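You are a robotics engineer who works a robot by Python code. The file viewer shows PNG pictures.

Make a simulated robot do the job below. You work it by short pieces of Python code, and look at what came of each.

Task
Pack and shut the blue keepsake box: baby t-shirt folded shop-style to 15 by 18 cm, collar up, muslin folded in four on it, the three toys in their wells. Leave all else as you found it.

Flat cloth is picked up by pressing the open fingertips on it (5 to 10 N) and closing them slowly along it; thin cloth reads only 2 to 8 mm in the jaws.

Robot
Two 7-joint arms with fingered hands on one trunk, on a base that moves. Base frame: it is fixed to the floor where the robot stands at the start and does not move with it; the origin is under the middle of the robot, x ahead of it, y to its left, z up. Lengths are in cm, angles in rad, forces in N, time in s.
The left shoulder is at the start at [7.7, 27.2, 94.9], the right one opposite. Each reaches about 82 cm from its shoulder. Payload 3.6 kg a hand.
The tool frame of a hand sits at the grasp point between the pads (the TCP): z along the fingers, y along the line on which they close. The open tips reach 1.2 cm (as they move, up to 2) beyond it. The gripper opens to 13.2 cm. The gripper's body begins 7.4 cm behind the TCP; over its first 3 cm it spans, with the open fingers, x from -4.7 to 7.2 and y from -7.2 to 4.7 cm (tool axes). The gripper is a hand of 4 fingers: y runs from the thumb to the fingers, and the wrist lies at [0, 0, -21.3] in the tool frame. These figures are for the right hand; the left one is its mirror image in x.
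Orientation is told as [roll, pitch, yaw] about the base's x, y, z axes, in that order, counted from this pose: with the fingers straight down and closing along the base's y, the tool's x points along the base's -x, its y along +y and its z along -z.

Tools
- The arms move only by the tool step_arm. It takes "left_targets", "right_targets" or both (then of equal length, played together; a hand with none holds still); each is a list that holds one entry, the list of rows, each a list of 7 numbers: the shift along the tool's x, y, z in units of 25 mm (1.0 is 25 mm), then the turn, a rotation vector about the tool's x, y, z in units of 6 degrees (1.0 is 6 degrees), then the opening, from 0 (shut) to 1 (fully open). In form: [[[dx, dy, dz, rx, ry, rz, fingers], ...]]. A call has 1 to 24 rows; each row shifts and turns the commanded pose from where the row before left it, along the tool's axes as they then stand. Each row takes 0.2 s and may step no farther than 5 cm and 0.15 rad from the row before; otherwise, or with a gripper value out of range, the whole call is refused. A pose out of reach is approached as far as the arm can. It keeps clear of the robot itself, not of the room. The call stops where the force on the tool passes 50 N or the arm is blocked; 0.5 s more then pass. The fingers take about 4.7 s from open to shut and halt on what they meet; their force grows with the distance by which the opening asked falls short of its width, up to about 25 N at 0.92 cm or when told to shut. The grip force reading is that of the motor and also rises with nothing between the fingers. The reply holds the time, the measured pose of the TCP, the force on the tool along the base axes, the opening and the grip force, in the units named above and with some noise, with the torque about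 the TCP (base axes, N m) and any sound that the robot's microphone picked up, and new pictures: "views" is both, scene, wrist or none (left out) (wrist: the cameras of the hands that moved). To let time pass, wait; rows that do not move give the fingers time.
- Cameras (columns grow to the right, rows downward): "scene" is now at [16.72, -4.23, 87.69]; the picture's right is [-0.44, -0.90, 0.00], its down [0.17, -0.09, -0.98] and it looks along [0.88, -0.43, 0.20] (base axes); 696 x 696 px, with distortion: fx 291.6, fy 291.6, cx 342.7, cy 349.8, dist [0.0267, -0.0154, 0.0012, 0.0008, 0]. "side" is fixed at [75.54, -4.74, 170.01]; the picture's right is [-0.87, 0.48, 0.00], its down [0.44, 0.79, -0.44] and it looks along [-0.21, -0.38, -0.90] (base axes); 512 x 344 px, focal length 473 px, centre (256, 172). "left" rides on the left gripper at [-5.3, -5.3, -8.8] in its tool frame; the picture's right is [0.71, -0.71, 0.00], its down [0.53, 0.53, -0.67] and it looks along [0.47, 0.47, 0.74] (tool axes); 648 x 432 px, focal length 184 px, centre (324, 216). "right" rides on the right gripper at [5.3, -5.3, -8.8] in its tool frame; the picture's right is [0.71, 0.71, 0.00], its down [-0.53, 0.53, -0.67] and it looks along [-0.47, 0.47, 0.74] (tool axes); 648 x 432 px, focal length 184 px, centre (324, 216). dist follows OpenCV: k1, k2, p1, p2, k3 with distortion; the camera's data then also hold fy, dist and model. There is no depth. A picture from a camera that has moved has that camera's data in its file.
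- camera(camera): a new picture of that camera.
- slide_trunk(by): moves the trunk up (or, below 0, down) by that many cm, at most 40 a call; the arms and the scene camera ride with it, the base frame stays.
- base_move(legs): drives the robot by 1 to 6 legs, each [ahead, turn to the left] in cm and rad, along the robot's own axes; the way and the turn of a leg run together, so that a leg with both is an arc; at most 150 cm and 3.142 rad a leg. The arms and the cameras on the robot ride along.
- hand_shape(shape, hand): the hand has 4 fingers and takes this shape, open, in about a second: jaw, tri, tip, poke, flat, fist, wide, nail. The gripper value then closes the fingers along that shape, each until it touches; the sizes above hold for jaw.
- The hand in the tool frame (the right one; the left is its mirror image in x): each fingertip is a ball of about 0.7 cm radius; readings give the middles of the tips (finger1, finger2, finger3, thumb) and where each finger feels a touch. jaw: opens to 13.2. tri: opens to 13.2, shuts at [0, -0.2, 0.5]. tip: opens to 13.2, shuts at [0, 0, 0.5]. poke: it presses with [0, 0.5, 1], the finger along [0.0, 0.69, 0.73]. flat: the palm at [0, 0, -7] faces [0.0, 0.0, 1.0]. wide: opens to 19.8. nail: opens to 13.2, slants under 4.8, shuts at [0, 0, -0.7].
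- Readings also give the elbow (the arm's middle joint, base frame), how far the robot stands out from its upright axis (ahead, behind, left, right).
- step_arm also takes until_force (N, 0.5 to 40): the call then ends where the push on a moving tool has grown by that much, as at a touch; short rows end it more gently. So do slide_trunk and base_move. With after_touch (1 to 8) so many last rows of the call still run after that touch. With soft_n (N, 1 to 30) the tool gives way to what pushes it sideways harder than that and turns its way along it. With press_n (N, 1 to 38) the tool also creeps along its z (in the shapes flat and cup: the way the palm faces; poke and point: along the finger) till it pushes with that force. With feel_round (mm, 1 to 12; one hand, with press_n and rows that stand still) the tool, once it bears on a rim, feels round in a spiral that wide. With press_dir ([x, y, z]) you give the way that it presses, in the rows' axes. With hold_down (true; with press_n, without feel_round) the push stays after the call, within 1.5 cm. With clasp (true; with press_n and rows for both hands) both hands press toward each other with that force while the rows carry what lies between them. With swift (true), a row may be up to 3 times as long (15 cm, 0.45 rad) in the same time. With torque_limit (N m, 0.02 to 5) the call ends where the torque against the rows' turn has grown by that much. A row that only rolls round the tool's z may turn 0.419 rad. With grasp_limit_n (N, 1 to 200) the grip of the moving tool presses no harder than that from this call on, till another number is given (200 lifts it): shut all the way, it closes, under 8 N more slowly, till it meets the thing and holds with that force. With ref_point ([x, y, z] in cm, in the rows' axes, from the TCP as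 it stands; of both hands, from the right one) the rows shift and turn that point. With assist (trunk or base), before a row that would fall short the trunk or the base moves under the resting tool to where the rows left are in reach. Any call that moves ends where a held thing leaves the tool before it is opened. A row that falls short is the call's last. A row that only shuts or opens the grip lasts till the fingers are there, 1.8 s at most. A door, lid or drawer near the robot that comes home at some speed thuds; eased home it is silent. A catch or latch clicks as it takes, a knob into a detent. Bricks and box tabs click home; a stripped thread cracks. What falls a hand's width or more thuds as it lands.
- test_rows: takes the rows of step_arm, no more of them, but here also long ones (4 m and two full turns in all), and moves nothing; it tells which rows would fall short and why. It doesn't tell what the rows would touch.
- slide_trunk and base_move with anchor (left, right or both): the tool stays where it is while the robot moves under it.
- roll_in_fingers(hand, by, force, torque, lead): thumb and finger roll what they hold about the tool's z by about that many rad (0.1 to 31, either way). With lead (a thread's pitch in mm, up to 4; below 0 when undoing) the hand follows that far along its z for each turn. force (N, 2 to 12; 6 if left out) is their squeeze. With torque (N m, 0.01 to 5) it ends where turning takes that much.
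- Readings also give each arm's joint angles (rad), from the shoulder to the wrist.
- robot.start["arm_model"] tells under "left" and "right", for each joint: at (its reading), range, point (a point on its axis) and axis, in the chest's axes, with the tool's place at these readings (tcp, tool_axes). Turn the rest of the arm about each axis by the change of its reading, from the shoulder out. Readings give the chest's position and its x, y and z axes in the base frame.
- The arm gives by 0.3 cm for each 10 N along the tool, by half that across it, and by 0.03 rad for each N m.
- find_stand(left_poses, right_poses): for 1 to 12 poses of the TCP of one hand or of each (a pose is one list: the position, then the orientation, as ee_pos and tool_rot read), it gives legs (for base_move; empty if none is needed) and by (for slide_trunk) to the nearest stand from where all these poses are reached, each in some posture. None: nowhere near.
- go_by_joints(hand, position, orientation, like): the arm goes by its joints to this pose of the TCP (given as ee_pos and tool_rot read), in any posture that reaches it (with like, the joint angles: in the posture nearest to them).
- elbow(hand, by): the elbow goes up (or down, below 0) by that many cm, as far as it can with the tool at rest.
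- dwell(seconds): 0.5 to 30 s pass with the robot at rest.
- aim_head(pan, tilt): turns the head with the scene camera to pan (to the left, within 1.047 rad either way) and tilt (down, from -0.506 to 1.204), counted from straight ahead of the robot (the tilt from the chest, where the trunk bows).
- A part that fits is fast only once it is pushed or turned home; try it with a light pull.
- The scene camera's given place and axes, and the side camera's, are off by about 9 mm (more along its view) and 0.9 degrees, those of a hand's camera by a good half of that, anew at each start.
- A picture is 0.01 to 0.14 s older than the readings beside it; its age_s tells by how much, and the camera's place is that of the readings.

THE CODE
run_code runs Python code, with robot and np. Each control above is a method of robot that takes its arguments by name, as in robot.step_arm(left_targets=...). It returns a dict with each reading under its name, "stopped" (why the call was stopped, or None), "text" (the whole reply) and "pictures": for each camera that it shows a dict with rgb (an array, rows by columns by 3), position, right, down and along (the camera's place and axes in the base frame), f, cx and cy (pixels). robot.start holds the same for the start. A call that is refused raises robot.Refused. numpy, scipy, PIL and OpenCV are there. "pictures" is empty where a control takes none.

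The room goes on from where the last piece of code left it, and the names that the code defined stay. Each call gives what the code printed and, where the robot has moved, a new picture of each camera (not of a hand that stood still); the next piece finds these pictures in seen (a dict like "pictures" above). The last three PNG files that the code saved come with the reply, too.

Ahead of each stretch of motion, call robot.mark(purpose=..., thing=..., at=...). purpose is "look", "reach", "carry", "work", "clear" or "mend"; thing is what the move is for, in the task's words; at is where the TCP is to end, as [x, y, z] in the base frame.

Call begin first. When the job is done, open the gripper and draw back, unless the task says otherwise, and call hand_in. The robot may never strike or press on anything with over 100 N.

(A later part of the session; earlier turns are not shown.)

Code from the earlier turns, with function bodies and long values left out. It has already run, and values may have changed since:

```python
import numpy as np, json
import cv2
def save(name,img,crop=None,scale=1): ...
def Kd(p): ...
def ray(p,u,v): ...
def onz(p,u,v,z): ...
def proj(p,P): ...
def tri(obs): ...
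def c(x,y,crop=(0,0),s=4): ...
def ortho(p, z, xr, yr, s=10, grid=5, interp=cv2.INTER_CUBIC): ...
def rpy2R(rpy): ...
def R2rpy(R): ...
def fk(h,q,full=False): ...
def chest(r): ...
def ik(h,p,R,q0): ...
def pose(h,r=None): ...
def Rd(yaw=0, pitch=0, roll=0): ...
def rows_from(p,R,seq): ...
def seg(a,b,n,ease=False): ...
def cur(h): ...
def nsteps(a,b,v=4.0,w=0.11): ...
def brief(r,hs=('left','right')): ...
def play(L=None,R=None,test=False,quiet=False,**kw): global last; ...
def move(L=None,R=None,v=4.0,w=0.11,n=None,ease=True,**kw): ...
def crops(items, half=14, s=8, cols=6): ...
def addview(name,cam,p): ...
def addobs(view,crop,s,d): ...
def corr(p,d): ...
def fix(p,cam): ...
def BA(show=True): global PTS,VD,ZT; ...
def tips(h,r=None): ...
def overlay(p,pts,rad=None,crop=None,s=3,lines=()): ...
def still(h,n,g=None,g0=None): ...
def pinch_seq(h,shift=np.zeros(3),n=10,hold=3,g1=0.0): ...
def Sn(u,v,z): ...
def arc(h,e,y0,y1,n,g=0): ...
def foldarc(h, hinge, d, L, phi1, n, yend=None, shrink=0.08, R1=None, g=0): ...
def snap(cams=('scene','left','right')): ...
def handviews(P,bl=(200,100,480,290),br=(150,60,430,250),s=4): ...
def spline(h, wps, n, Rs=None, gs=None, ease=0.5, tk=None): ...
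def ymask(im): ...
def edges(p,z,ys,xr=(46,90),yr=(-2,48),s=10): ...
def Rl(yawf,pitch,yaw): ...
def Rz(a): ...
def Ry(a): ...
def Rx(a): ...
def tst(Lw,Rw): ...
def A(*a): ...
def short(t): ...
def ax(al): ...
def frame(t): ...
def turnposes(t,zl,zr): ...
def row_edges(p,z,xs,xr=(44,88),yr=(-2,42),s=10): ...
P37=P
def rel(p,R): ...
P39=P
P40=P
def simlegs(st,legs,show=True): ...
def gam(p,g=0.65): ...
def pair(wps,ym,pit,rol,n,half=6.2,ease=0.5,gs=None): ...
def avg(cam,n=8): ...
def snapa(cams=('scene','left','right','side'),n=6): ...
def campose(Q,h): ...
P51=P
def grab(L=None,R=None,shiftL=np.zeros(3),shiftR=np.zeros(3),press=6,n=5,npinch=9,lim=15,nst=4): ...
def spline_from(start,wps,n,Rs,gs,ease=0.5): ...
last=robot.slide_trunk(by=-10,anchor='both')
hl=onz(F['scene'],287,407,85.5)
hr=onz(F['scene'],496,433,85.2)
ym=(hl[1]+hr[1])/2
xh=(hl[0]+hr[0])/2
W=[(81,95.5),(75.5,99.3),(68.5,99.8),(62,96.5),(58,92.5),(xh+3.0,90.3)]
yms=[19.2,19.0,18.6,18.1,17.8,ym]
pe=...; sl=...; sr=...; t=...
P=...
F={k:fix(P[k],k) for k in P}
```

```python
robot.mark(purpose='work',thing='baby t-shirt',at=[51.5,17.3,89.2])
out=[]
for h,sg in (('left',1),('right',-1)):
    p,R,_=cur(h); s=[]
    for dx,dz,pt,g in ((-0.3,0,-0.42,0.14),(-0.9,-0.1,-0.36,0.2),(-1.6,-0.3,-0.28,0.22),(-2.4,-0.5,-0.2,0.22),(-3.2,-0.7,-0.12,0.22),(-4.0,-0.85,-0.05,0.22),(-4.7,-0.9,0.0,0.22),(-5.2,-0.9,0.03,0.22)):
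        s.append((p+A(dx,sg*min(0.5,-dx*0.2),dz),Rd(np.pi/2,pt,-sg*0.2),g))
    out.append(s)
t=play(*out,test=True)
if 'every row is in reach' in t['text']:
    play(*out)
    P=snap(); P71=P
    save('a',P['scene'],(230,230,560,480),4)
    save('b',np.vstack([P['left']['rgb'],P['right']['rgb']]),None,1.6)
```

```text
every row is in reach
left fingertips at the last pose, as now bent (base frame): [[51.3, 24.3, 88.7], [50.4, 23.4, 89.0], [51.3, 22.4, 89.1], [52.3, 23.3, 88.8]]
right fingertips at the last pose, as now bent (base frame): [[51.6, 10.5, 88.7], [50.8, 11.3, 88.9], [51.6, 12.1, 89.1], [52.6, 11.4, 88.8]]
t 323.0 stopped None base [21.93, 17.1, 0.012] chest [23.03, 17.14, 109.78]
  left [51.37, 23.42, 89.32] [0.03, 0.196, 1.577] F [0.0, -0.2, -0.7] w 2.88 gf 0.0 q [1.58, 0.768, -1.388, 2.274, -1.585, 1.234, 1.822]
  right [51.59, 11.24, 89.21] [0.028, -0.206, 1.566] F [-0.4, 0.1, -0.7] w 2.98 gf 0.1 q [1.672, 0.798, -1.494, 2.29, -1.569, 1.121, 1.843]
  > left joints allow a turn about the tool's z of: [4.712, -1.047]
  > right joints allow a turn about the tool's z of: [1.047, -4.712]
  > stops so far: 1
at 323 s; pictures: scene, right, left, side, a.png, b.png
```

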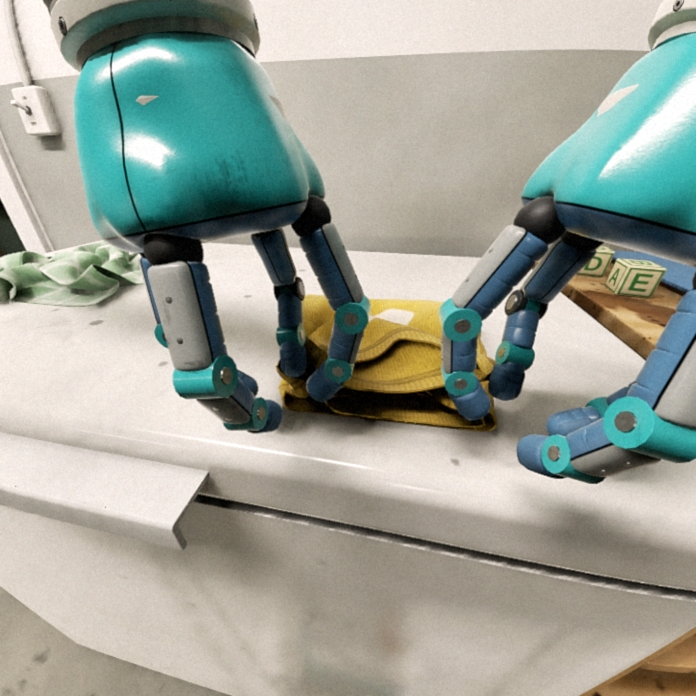

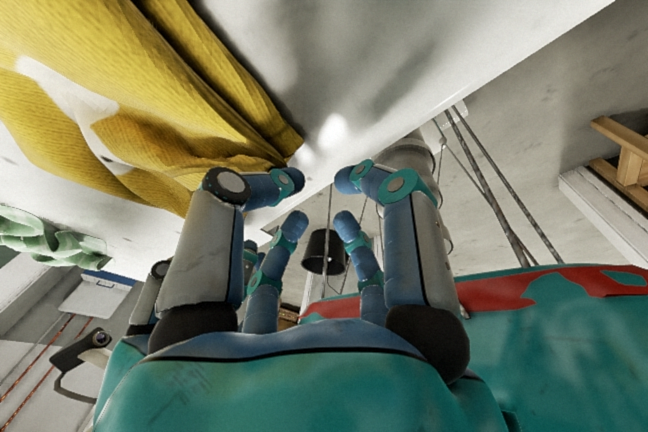

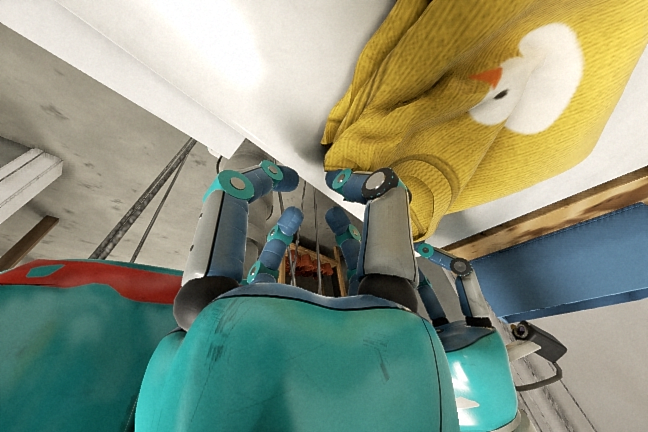

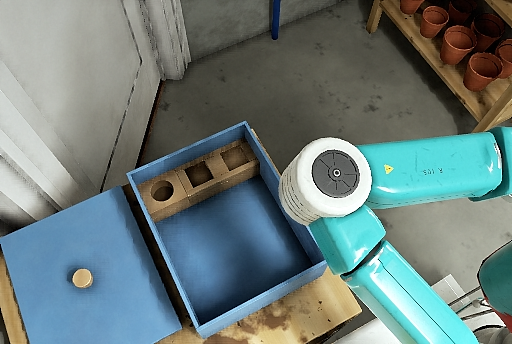

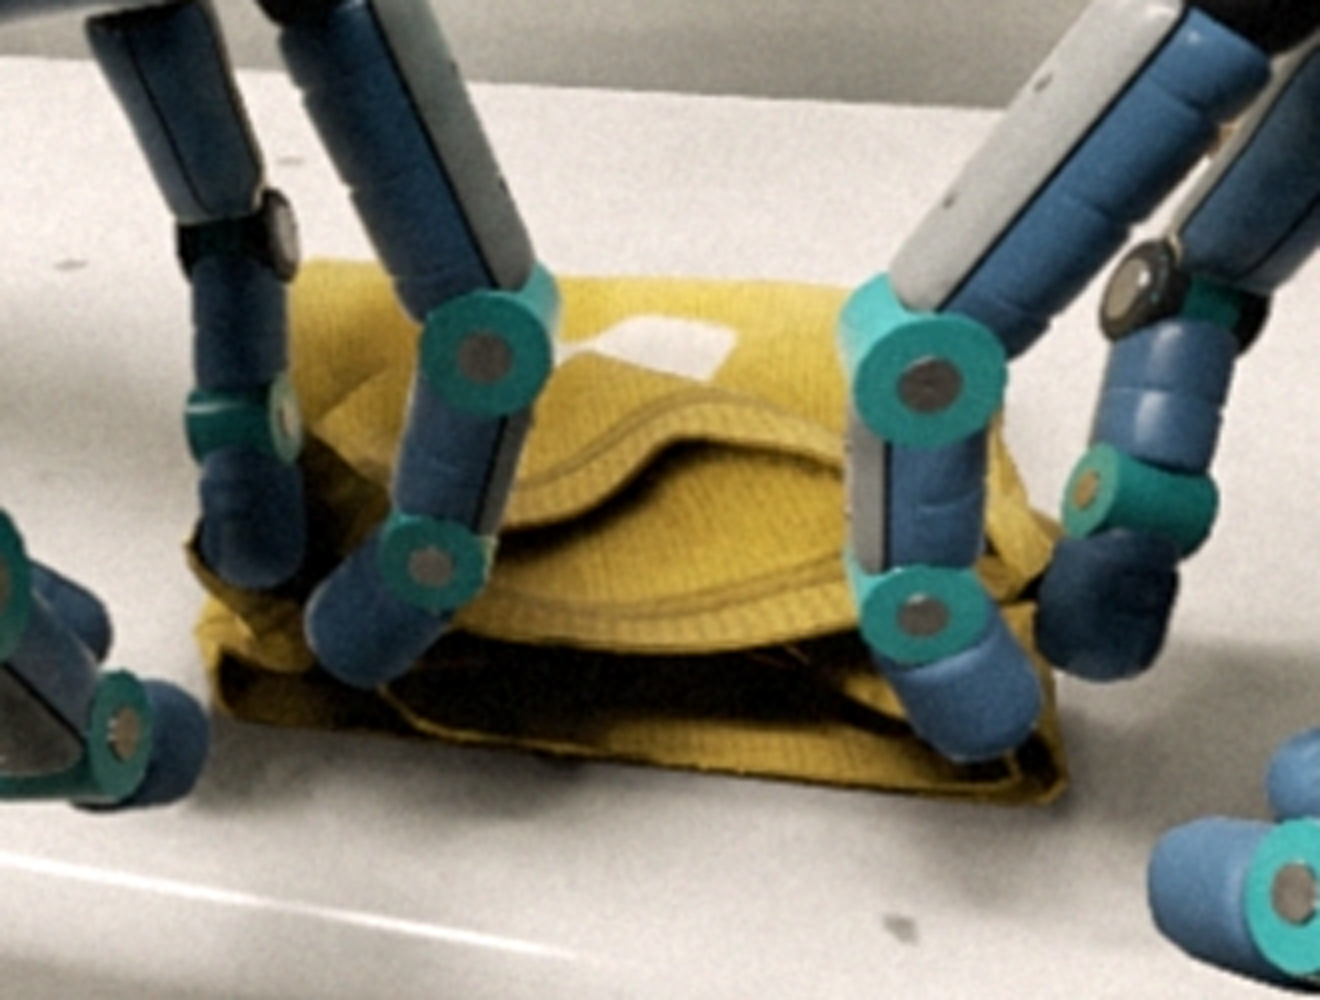

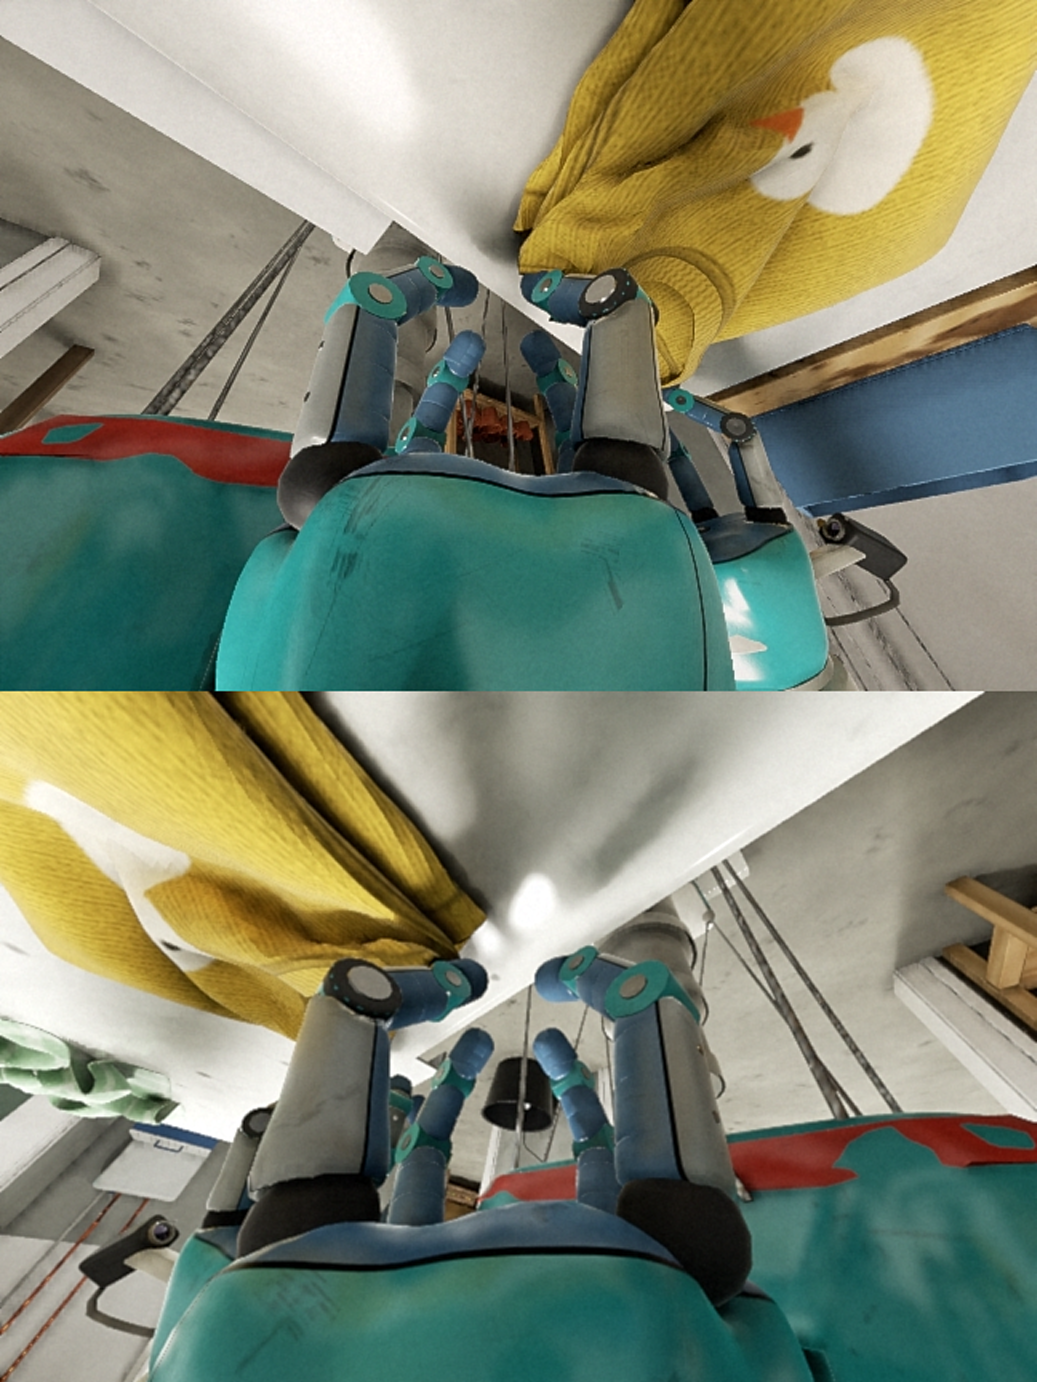

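```python
robot.mark(purpose='clear',thing='baby t-shirt',at=[51.4,17.3,101])
last=robot.slide_trunk(by=12); brief(last)
P=snap(); P72=P
save('a',P['scene'],(250,330,540,580),4.5)
save('b',np.hstack([ortho(fix(P[k],k),86.2,(48,74),(4,30),24,grid=2) for k in ('scene','left','right')]))
```

```text
t 324.9 stopped None base [21.93, 17.1, 0.012] chest [22.27, 17.14, 121.87]
  left [51.44, 23.41, 101.23] [0.028, 0.196, 1.577] F [-0.1, -0.1, -0.6] w 2.88 gf 0.0 q [1.333, 0.698, -1.182, 2.243, -1.655, 1.45, 1.778]
  right [51.63, 11.25, 101.14] [0.028, -0.204, 1.564] F [0.0, 0.0, -0.8] w 2.98 gf 0.2 q [1.367, 0.73, -1.223, 2.255, -1.648, 1.393, 1.801]
  > stops so far: 1
at 325 s; pictures: scene, right, left, side, a.png, b.png
```

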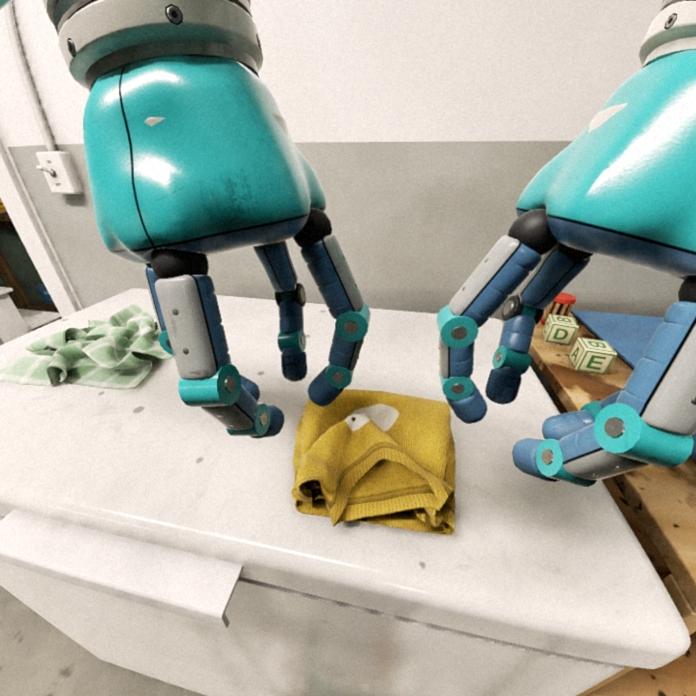

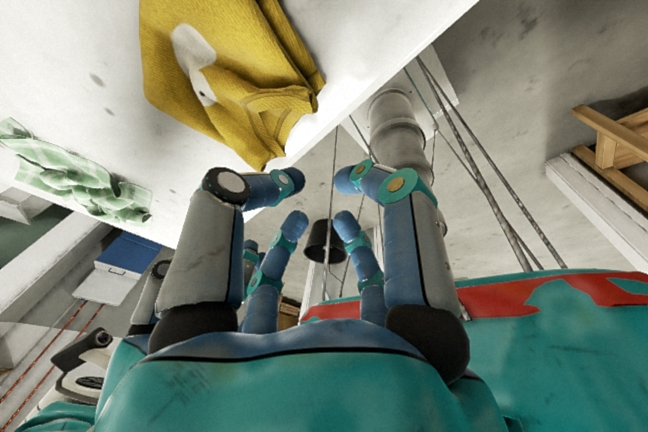

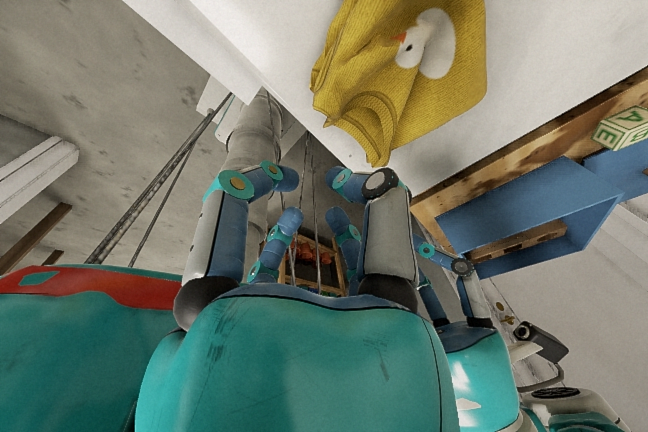

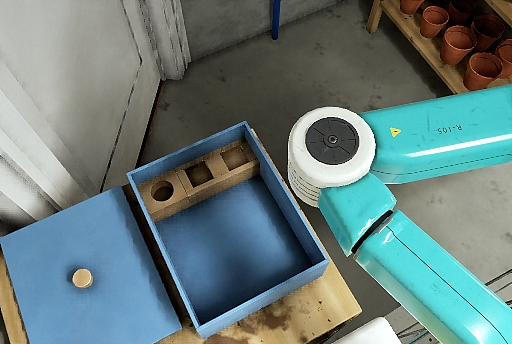

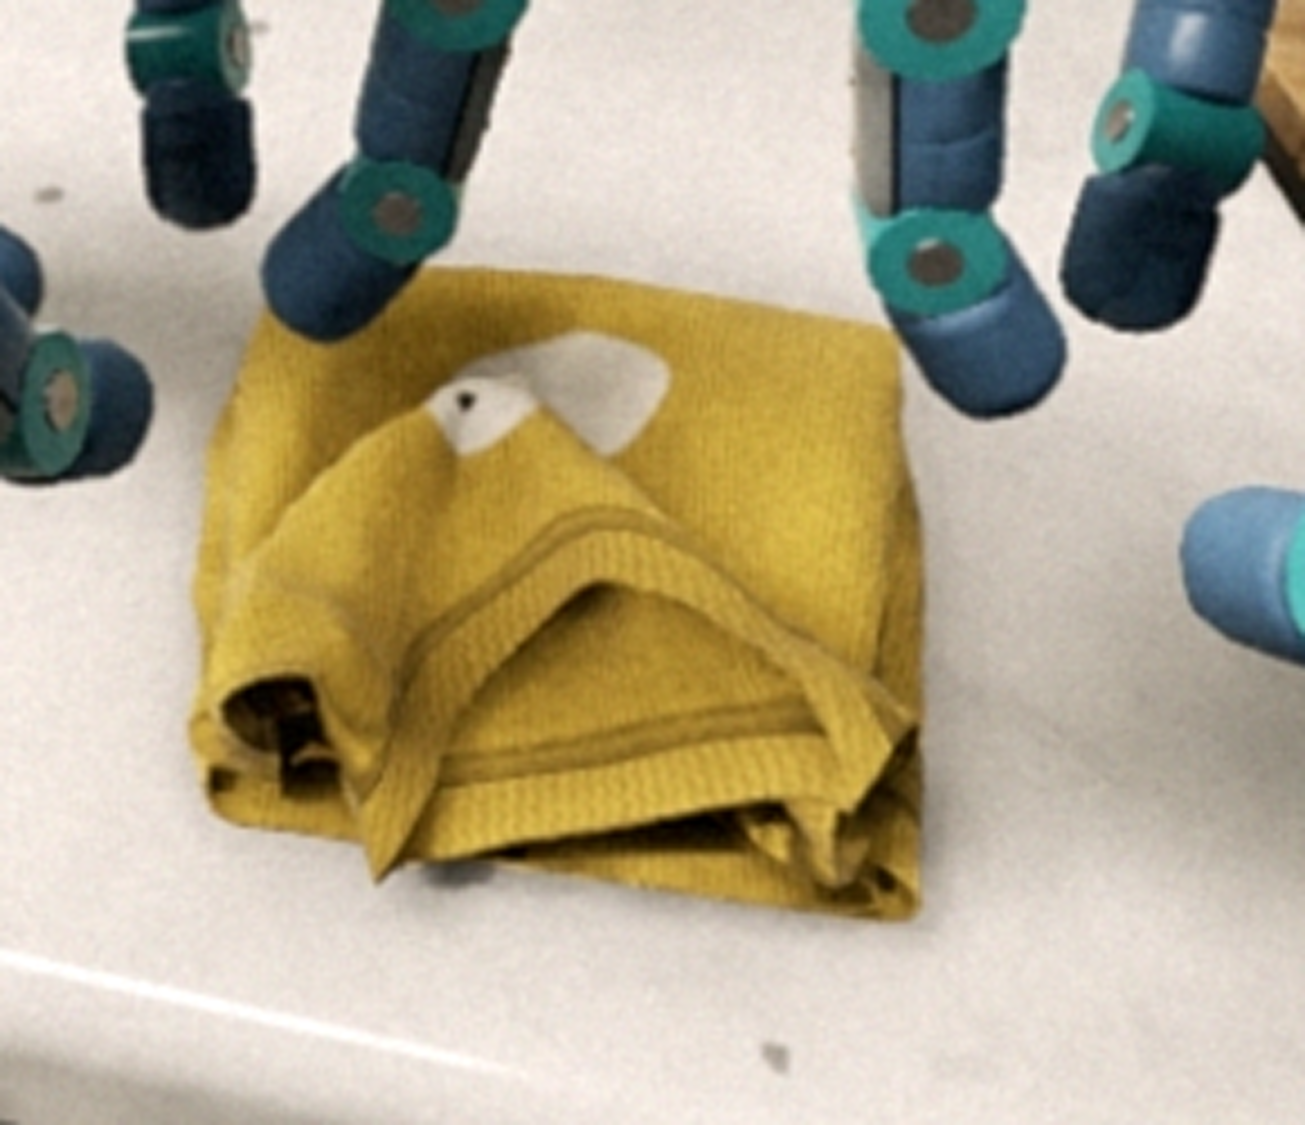

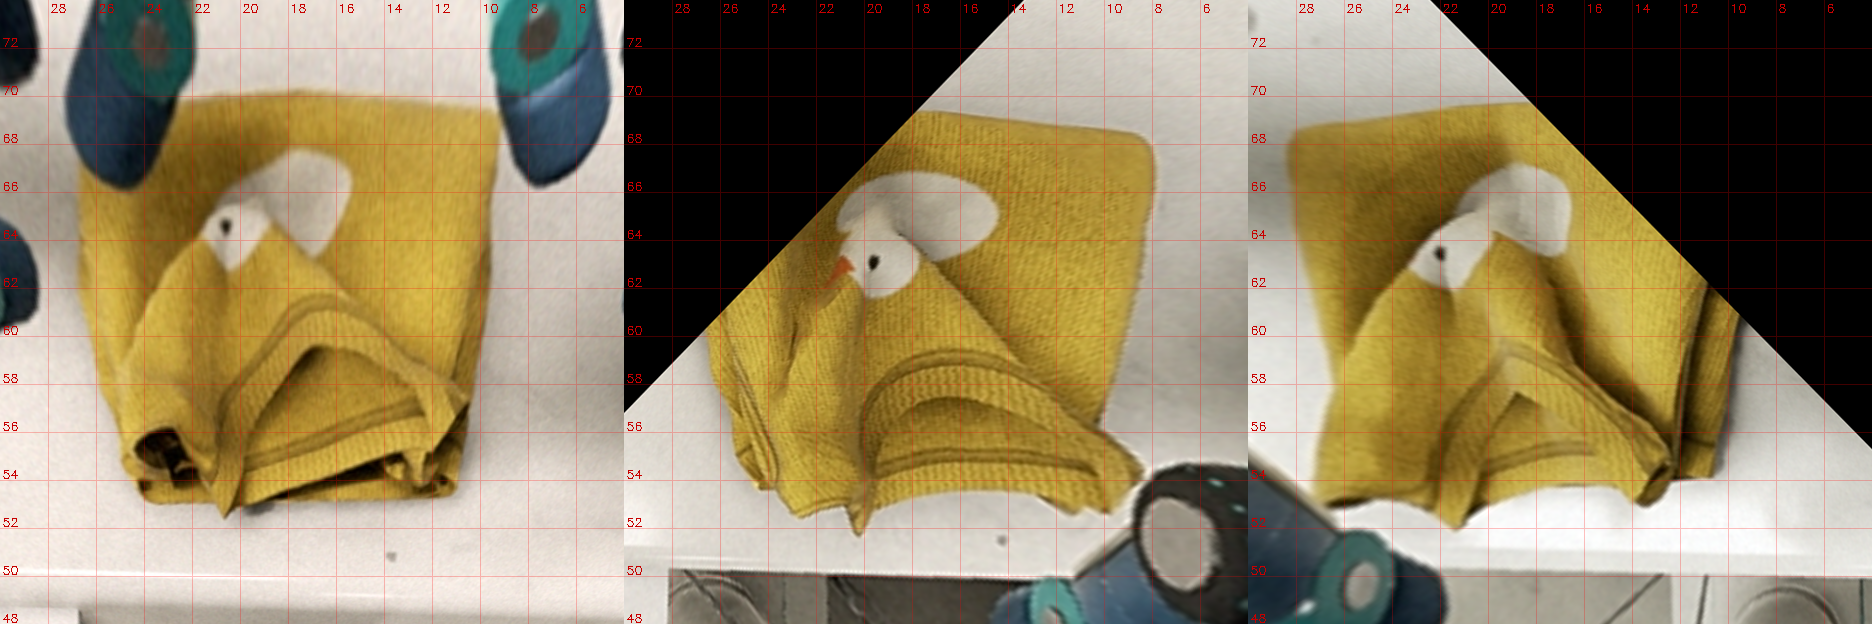

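```python
F={k:fix(P[k],k) for k in P}
print('eye',tri([(F['scene'],353,419),(F['left'],409,49),(F['right'],202,93)]))
print('collar front',tri([(F['scene'],385,446),(F['left'],372,92),(F['right'],245,102)]))
G0={k:fix(P37[k],k) for k in ('scene','left','right')}
G1={k:fix(P39[k],k) for k in ('scene','left','right')}
print('eye round one',tri([(fix(P40['scene'],'scene'),338,395),(G1['left'],482,166)]))
Q=fix(P51['scene'],'scene'); print(onz(Q,320,353,87.5),onz(Q,423,358,87.5))
Q=fix(P40['scene'],'scene'); print(onz(Q,297,373,86.8),onz(Q,416,377,86.8))
Q=F['scene']; print(onz(Q,307,400,86.8),onz(Q,449,403,86.8),onz(Q,293,460,86),onz(Q,455,455,86))
save('a',np.hstack([cv2.resize(P['left']['rgb'][0:180,290:500],None,fx=4,fy=4,interpolation=cv2.INTER_CUBIC),cv2.resize(P['right']['rgb'][0:180,130:340],None,fx=4,fy=4,interpolation=cv2.INTER_CUBIC)]))
```

```text
eye (array([62.72, 20.39, 88.08]), [0.06, 0.09, 0.13])
collar front (array([59.06, 18.09, 87.45]), [1.47, 1.53, 0.15])
eye round one (array([64.83, 23.26, 87.32]), [0.01, 0.01])
[72.71 26.33 87.5 ] [73.89 12.45 87.5 ]
[68.86 29.24 86.8 ] [70.38 14.12 86.8 ]
[66.16 26.56 86.8 ] [68.61  9.32 86.8 ] [58.08 25.87 86.  ] [61.48  9.61 86.  ]
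at 325 s; pictures: a.png
```

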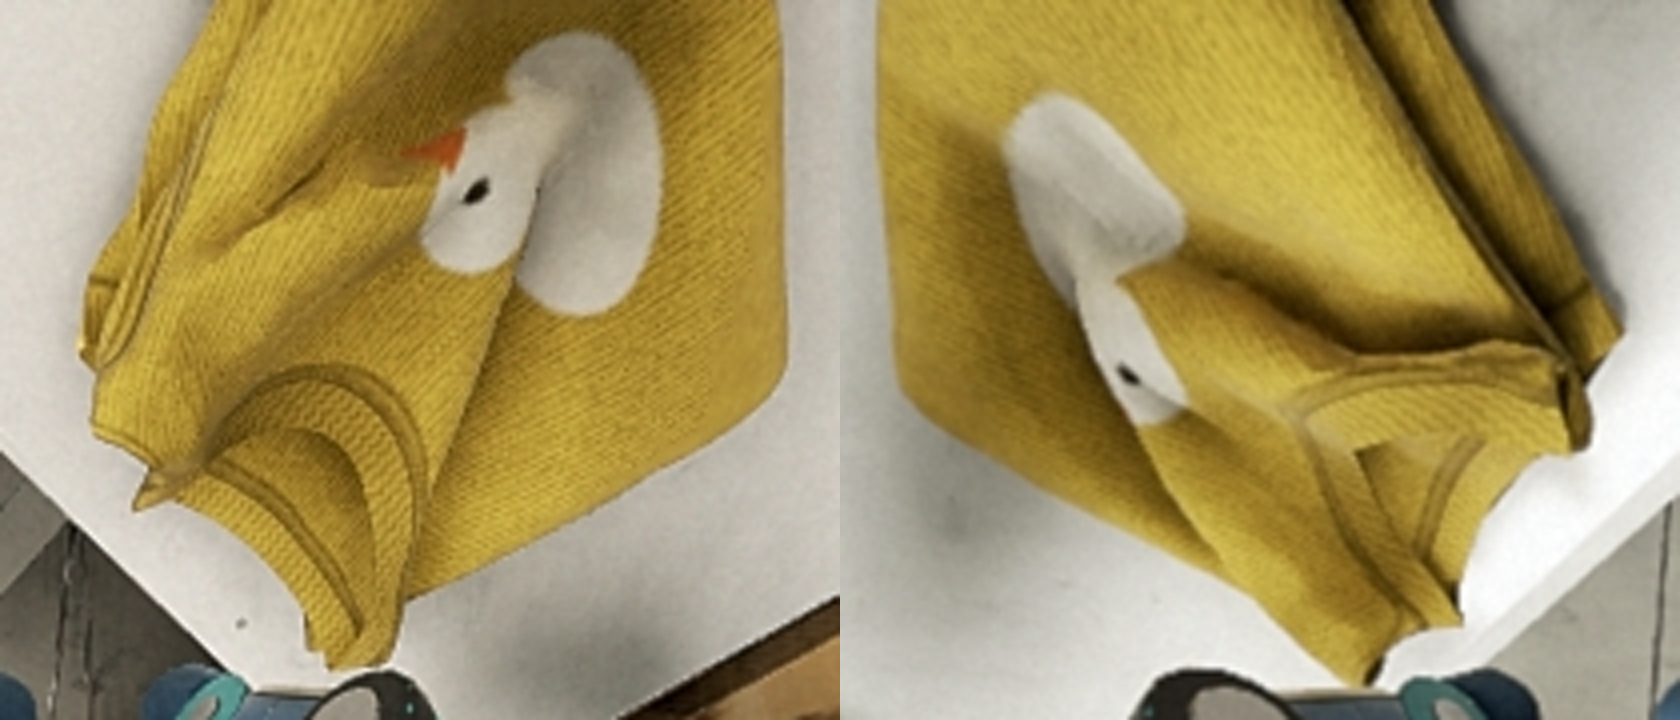

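```python
robot.mark(purpose='reach',thing='baby t-shirt',at=[55.2,17.5,86.6])
RLm=Rd(np.pi/2,-0.1,-0.17); RRm=Rd(np.pi/2,-0.1,0.17)
move(L=(A(55.0,23.5,91),RLm,0.29),R=(A(55.3,11.5,91),RRm,0.29),n=7)
P=snap(); P73=P
ims=[ortho(fix(P[k],k),85.8,(48,64),(4,30),34,grid=2) for k in ('left','right')]
for im in ims:
    for h in ('left','right'):
        for t in tips(h):
            cv2.circle(im,(int((30-t[1])*34),int((64-t[0])*34)),24,(0,0,255),1)
save('b',np.hstack(ims))
save('a',P['scene'],(230,380,560,580),4)
```

```text
t 326.8 stopped None base [21.93, 17.1, 0.012] chest [22.23, 17.14, 121.87]
  left [54.89, 23.5, 91.01] [-0.096, 0.173, 1.553] F [0.0, -0.1, -0.5] w 3.72 gf 0.0 q [1.185, 0.639, -1.375, 2.126, -2.028, 1.354, 1.707]
  right [55.32, 11.53, 91.05] [-0.106, -0.171, 1.595] F [-0.1, 0.3, -0.8] w 3.8 gf 0.1 q [1.225, 0.646, -1.417, 2.126, -2.026, 1.319, 1.749]
  > left joints allow a turn about the tool's z of: [5.585, -1.745]
  > right joints allow a turn about the tool's z of: [1.745, -5.585]
  > stops so far: 1
at 327 s; pictures: scene, right, left, side, b.png, a.png
```

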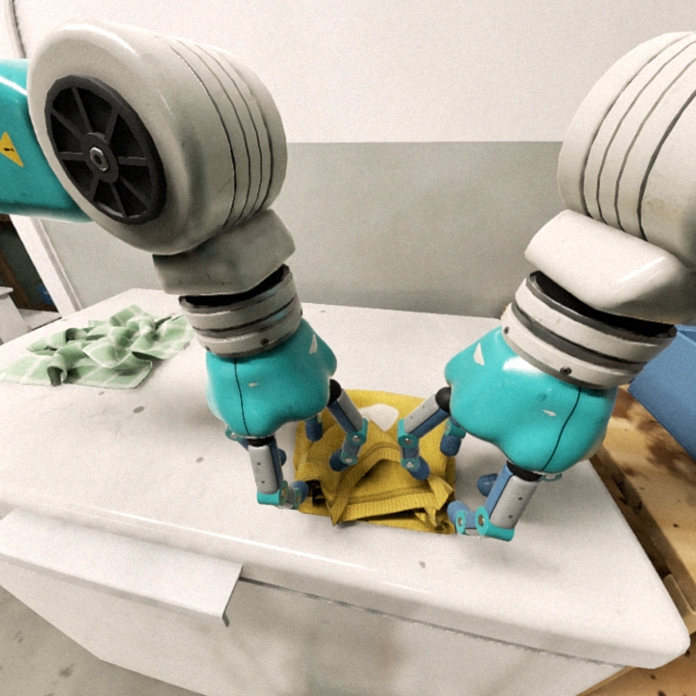

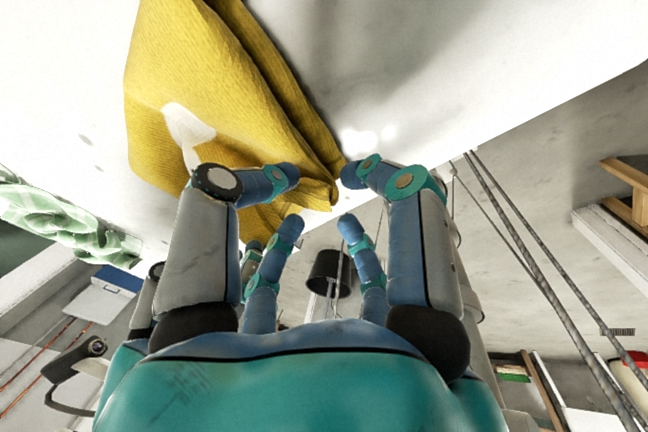

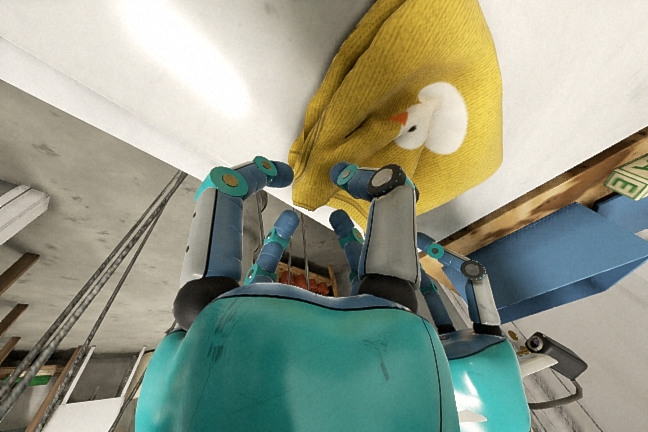

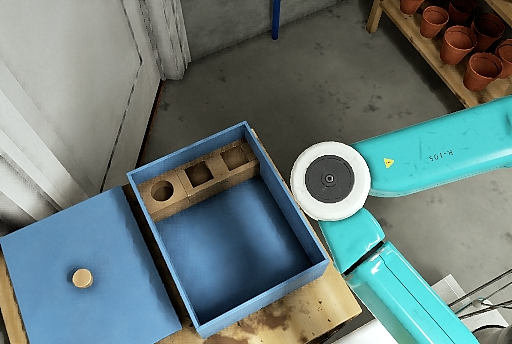

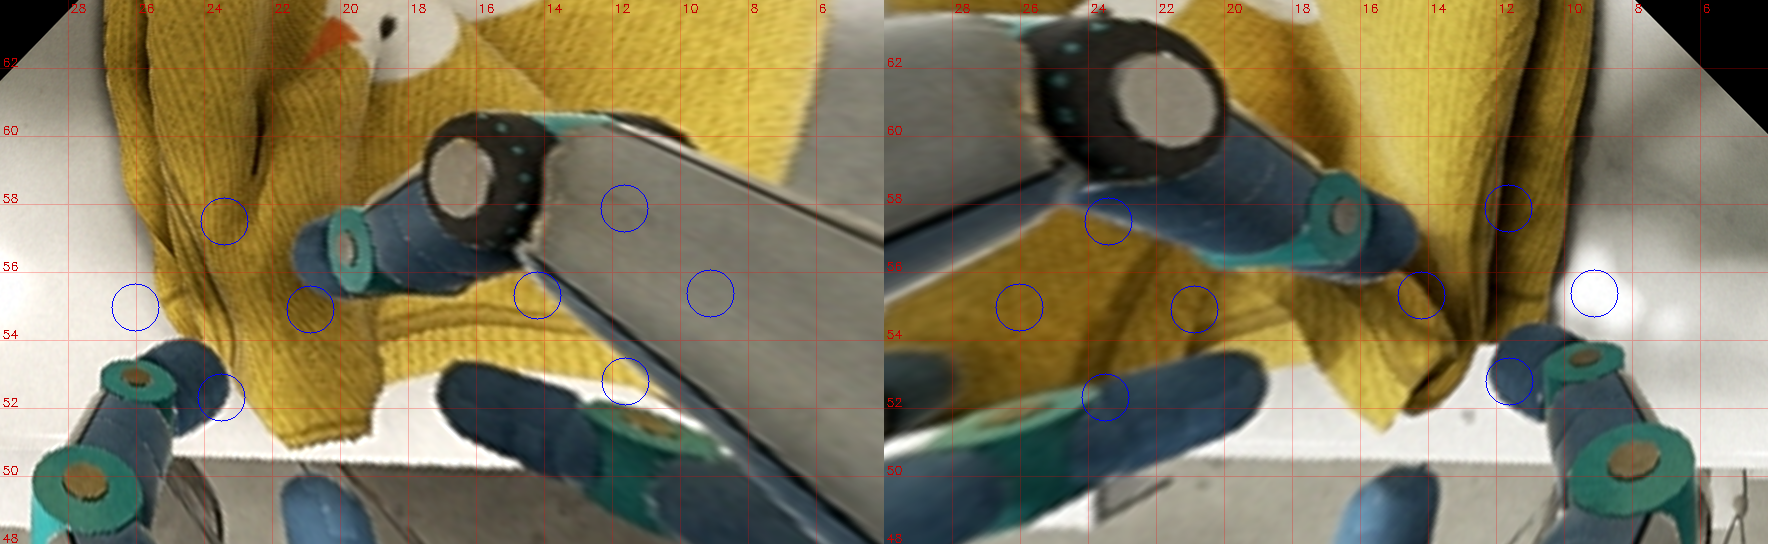

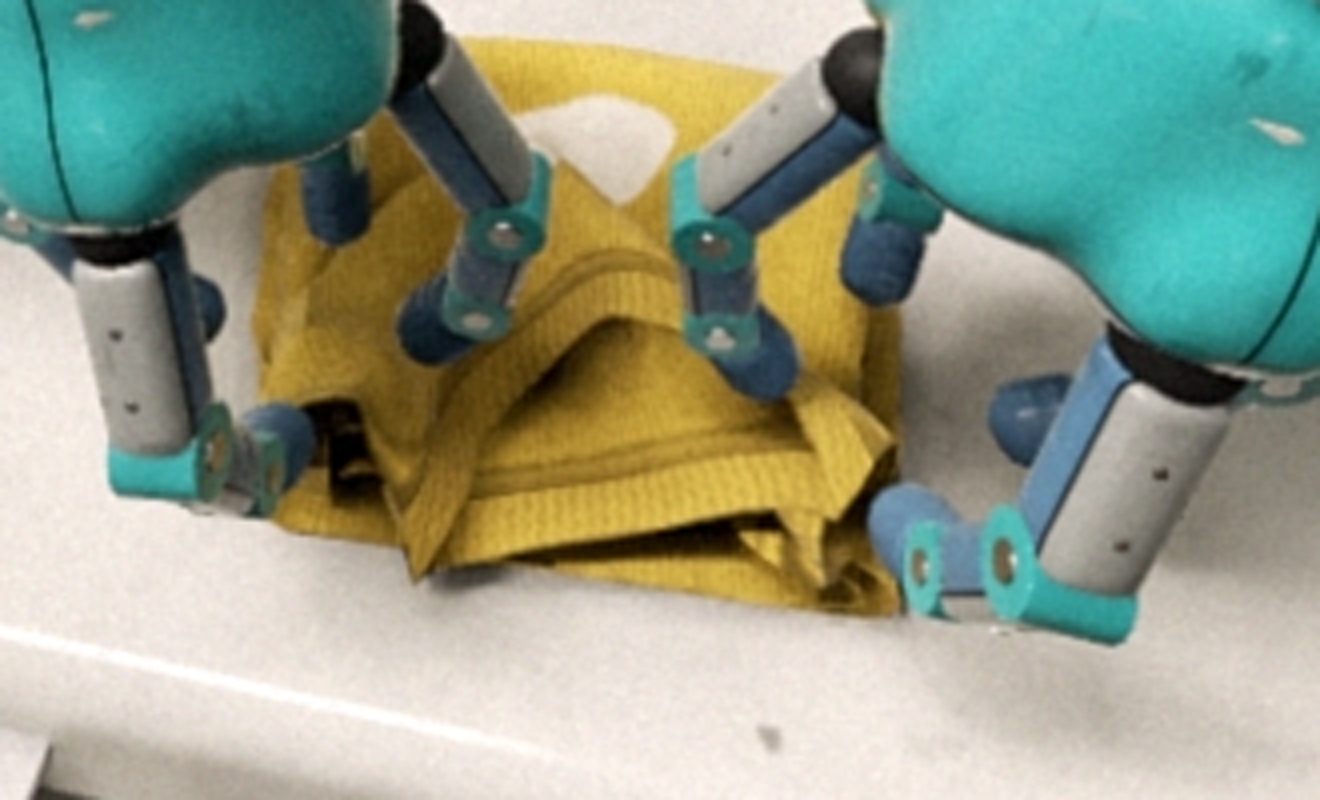

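```python
robot.mark(purpose='work',thing='baby t-shirt',at=[55.6,17.5,86.4])
grab((A(55.35,23.25,87.0),RLm,0.29),(A(55.8,11.85,86.9),RRm,0.29),A(0.3,-0.3,0),A(0.3,0.3,0),nst=5,npinch=10,n=4,lim=18)
P=snap(); P74=P
save('a',P['scene'],(230,360,560,580),4)
save('b',handviews(P,(200,100,450,290),(200,100,450,290),4))
```

```text
t 329.5 stopped None base [21.93, 17.1, 0.012] chest [22.15, 17.14, 121.84]
  left [55.44, 23.14, 86.67] [-0.11, 0.173, 1.55] F [-0.7, 0.8, 3.9] w 3.9 gf 0.0 q [1.131, 0.6, -1.45, 2.04, -2.128, 1.283, 1.684]
  right [55.87, 11.94, 86.38] [-0.101, -0.168, 1.583] F [-0.6, -1.6, 5.9] w 3.74 gf 0.0 q [1.152, 0.595, -1.471, 2.019, -2.112, 1.265, 1.714]
  > left_mean force: [-0.47, 0.44, 2.63]
  > left_touch: [[-2.48, 0.36, 1.3], -, -, -]
  > right_mean force: [-0.41, -0.7, 2.69]
  > right_touch: [[2.35, 0.4, 1.37], -, -, -]
  > left joints allow a turn about the tool's z of: [5.411, -2.094]
  > right joints allow a turn about the tool's z of: [2.094, -5.236]
  > stops so far: 1
t 334.1 stopped None base [21.93, 17.1, 0.012] chest [22.14, 17.14, 121.84]
  left [55.69, 22.73, 86.52] [-0.11, 0.171, 1.55] F [-0.4, -0.3, 6.0] w 1.86 gf 18.4 q [1.133, 0.585, -1.449, 2.018, -2.124, 1.283, 1.679]
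  right [56.14, 12.33, 86.26] [-0.1, -0.171, 1.585] F [-0.8, -0.1, 6.2] w 2.02 gf 18.2 q [1.152, 0.585, -1.47, 2.0, -2.108, 1.258, 1.703]
  > left_mean force: [-0.6, -0.16, 5.77]
  > right_mean force: [-0.55, -0.52, 5.94]
  > left joints allow a turn about the tool's z of: [5.411, -2.094]
  > right joints allow a turn about the tool's z of: [2.094, -5.236]
  > stops so far: 1
[[-0.93, -0.09, 0.22], [0.0, 0.8, 0.28], [1.1, 0.03, 0.33], [0.03, -1.17, 0.3]] [[0.87, 0.05, 0.11], [-0.04, 0.96, 0.15], [-1.15, -0.01, 0.21], [0.05, -1.11, 0.21]]
at 334 s; pictures: scene, right, left, side, a.png, b.png
```

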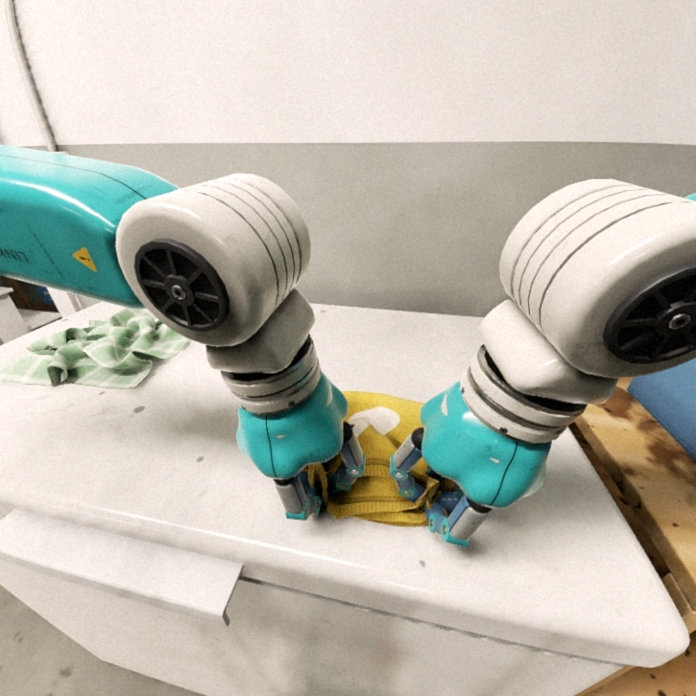

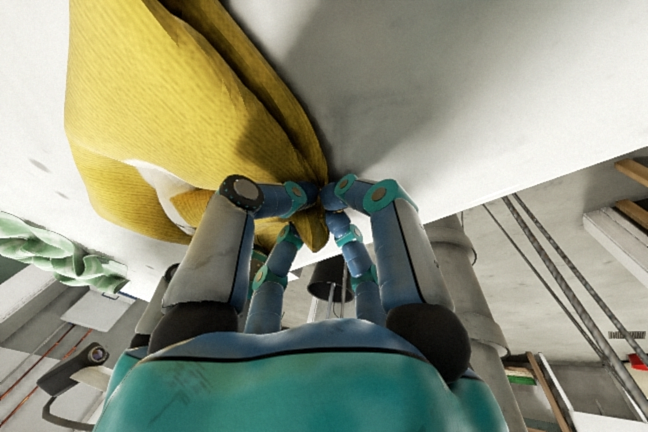

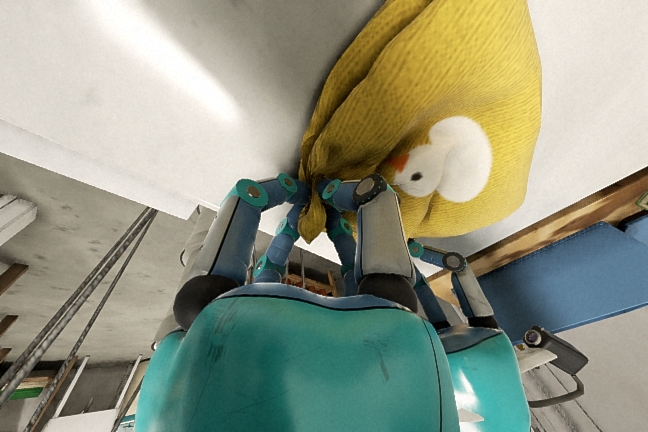

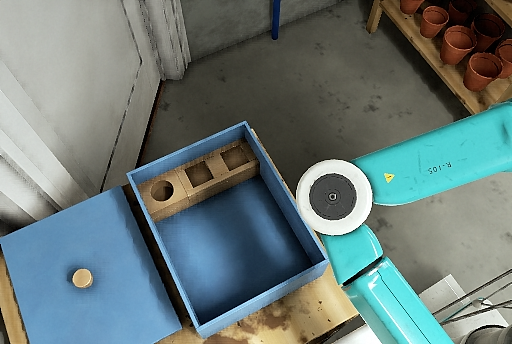

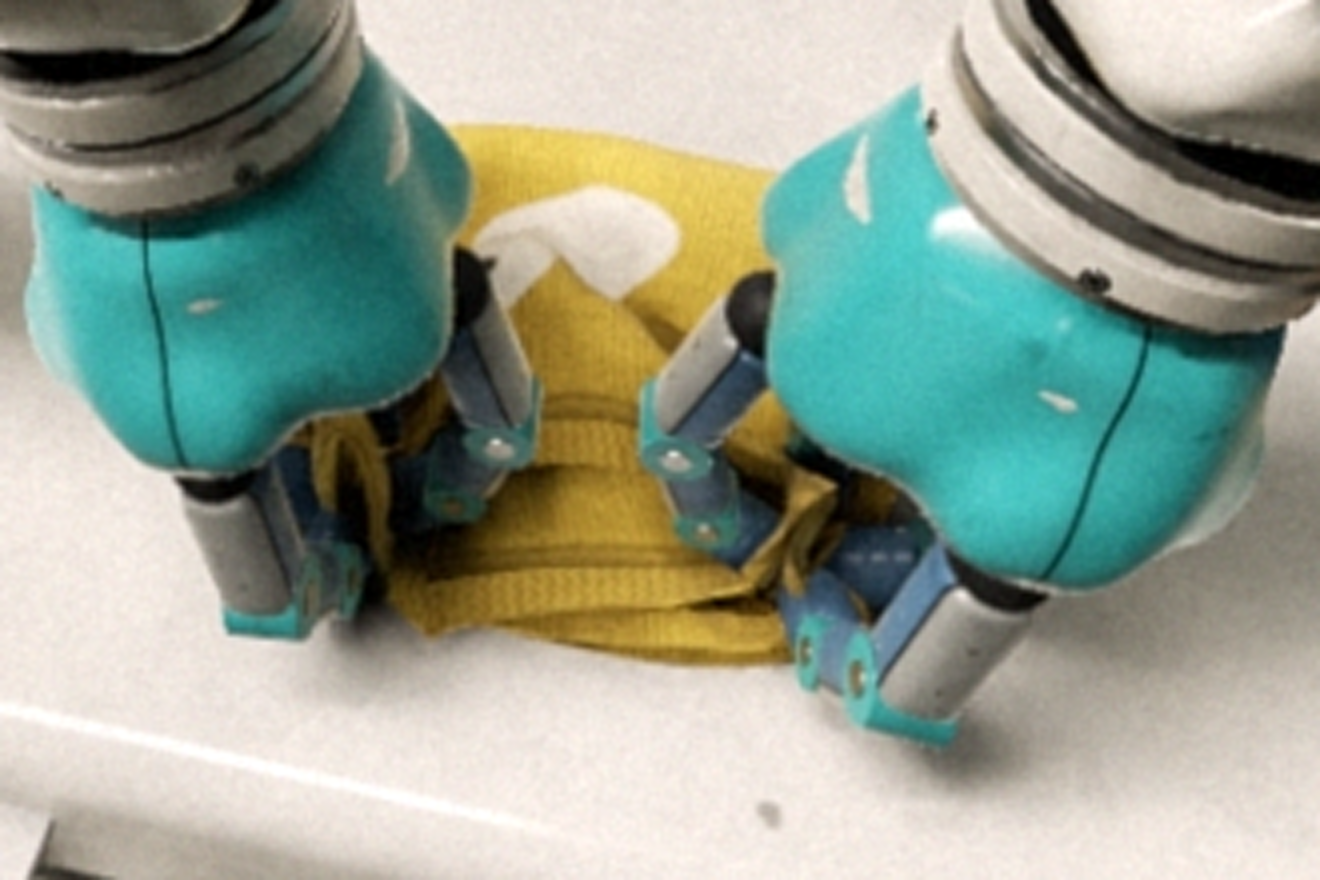

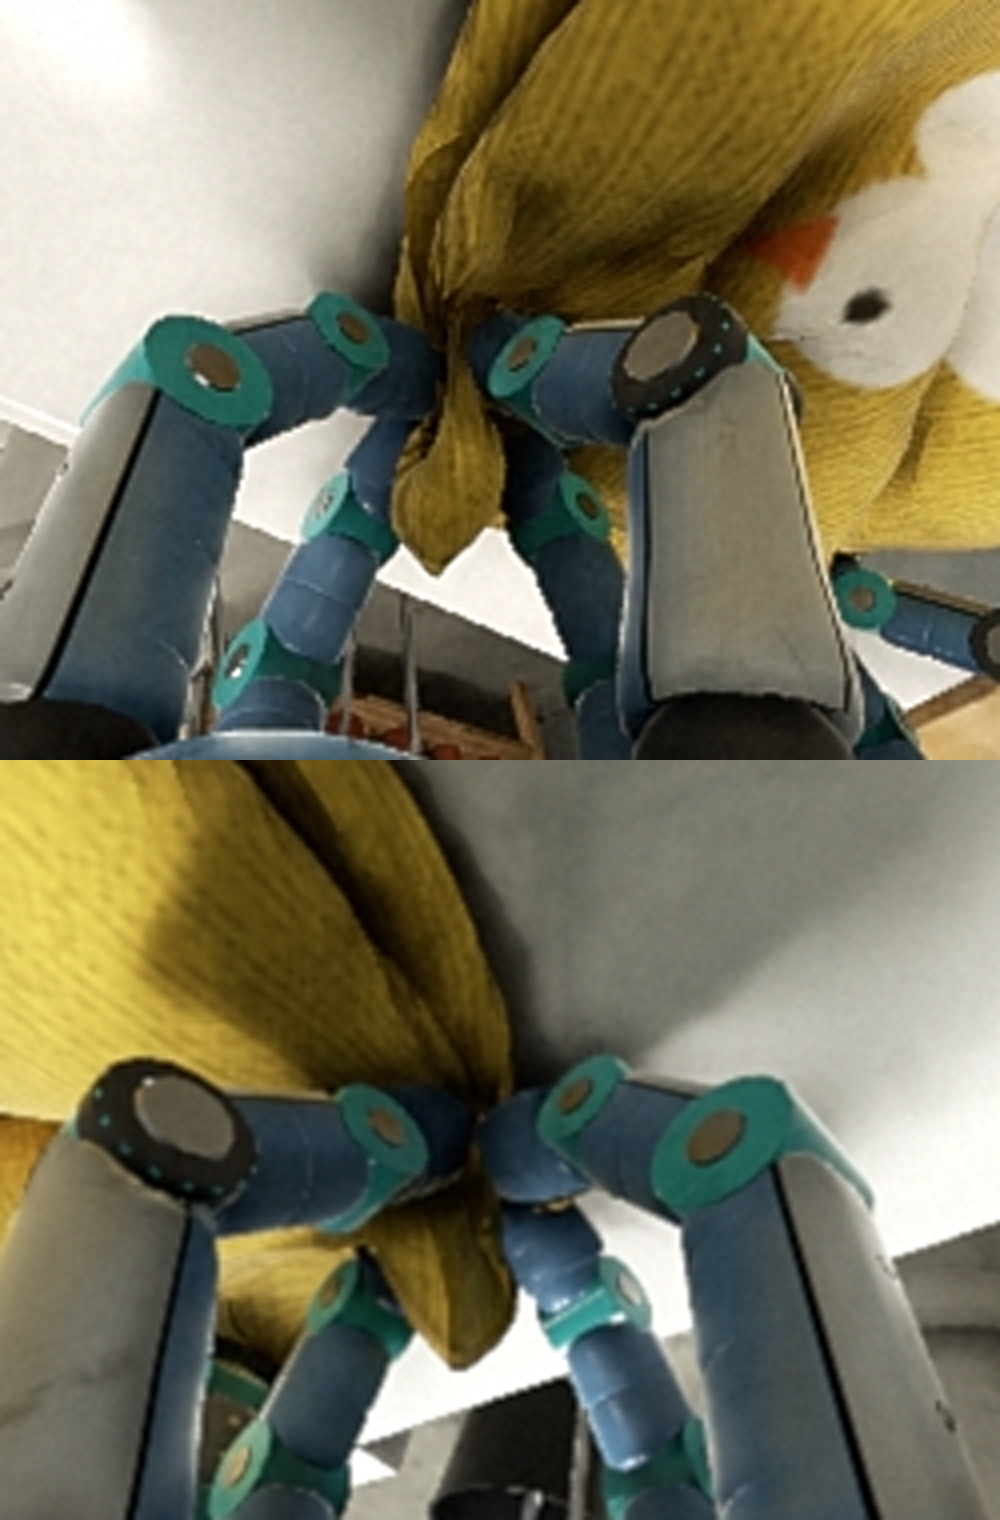

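```python
robot.mark(purpose='carry',thing='baby t-shirt',at=[57.5,17.5,92.5])
move(L=(A(57.3,22.9,92.5),Rd(np.pi/2,-0.05,-0.14),0),R=(A(57.6,12.2,92.4),Rd(np.pi/2,-0.05,0.14),0),n=6)
P=snap(); P75=P
save('a',P['scene'],(230,330,560,560),4)
```

```text
t 335.8 stopped None base [21.93, 17.1, 0.012] chest [22.23, 17.18, 121.84]
  left [57.44, 22.93, 92.16] [-0.045, 0.14, 1.566] F [0.0, -2.3, -0.6] w 1.84 gf 17.7 q [1.237, 0.609, -1.342, 1.995, -1.894, 1.372, 1.613]
  right [57.63, 12.19, 92.12] [-0.051, -0.132, 1.578] F [-0.1, 2.3, -1.4] w 1.96 gf 17.8 q [1.26, 0.611, -1.367, 1.997, -1.89, 1.356, 1.648]
  > left joints allow a turn about the tool's z of: [4.712, -1.745]
  > right joints allow a turn about the tool's z of: [1.745, -4.712]
  > stops so far: 1
at 336 s; pictures: scene, right, left, side, a.png
```

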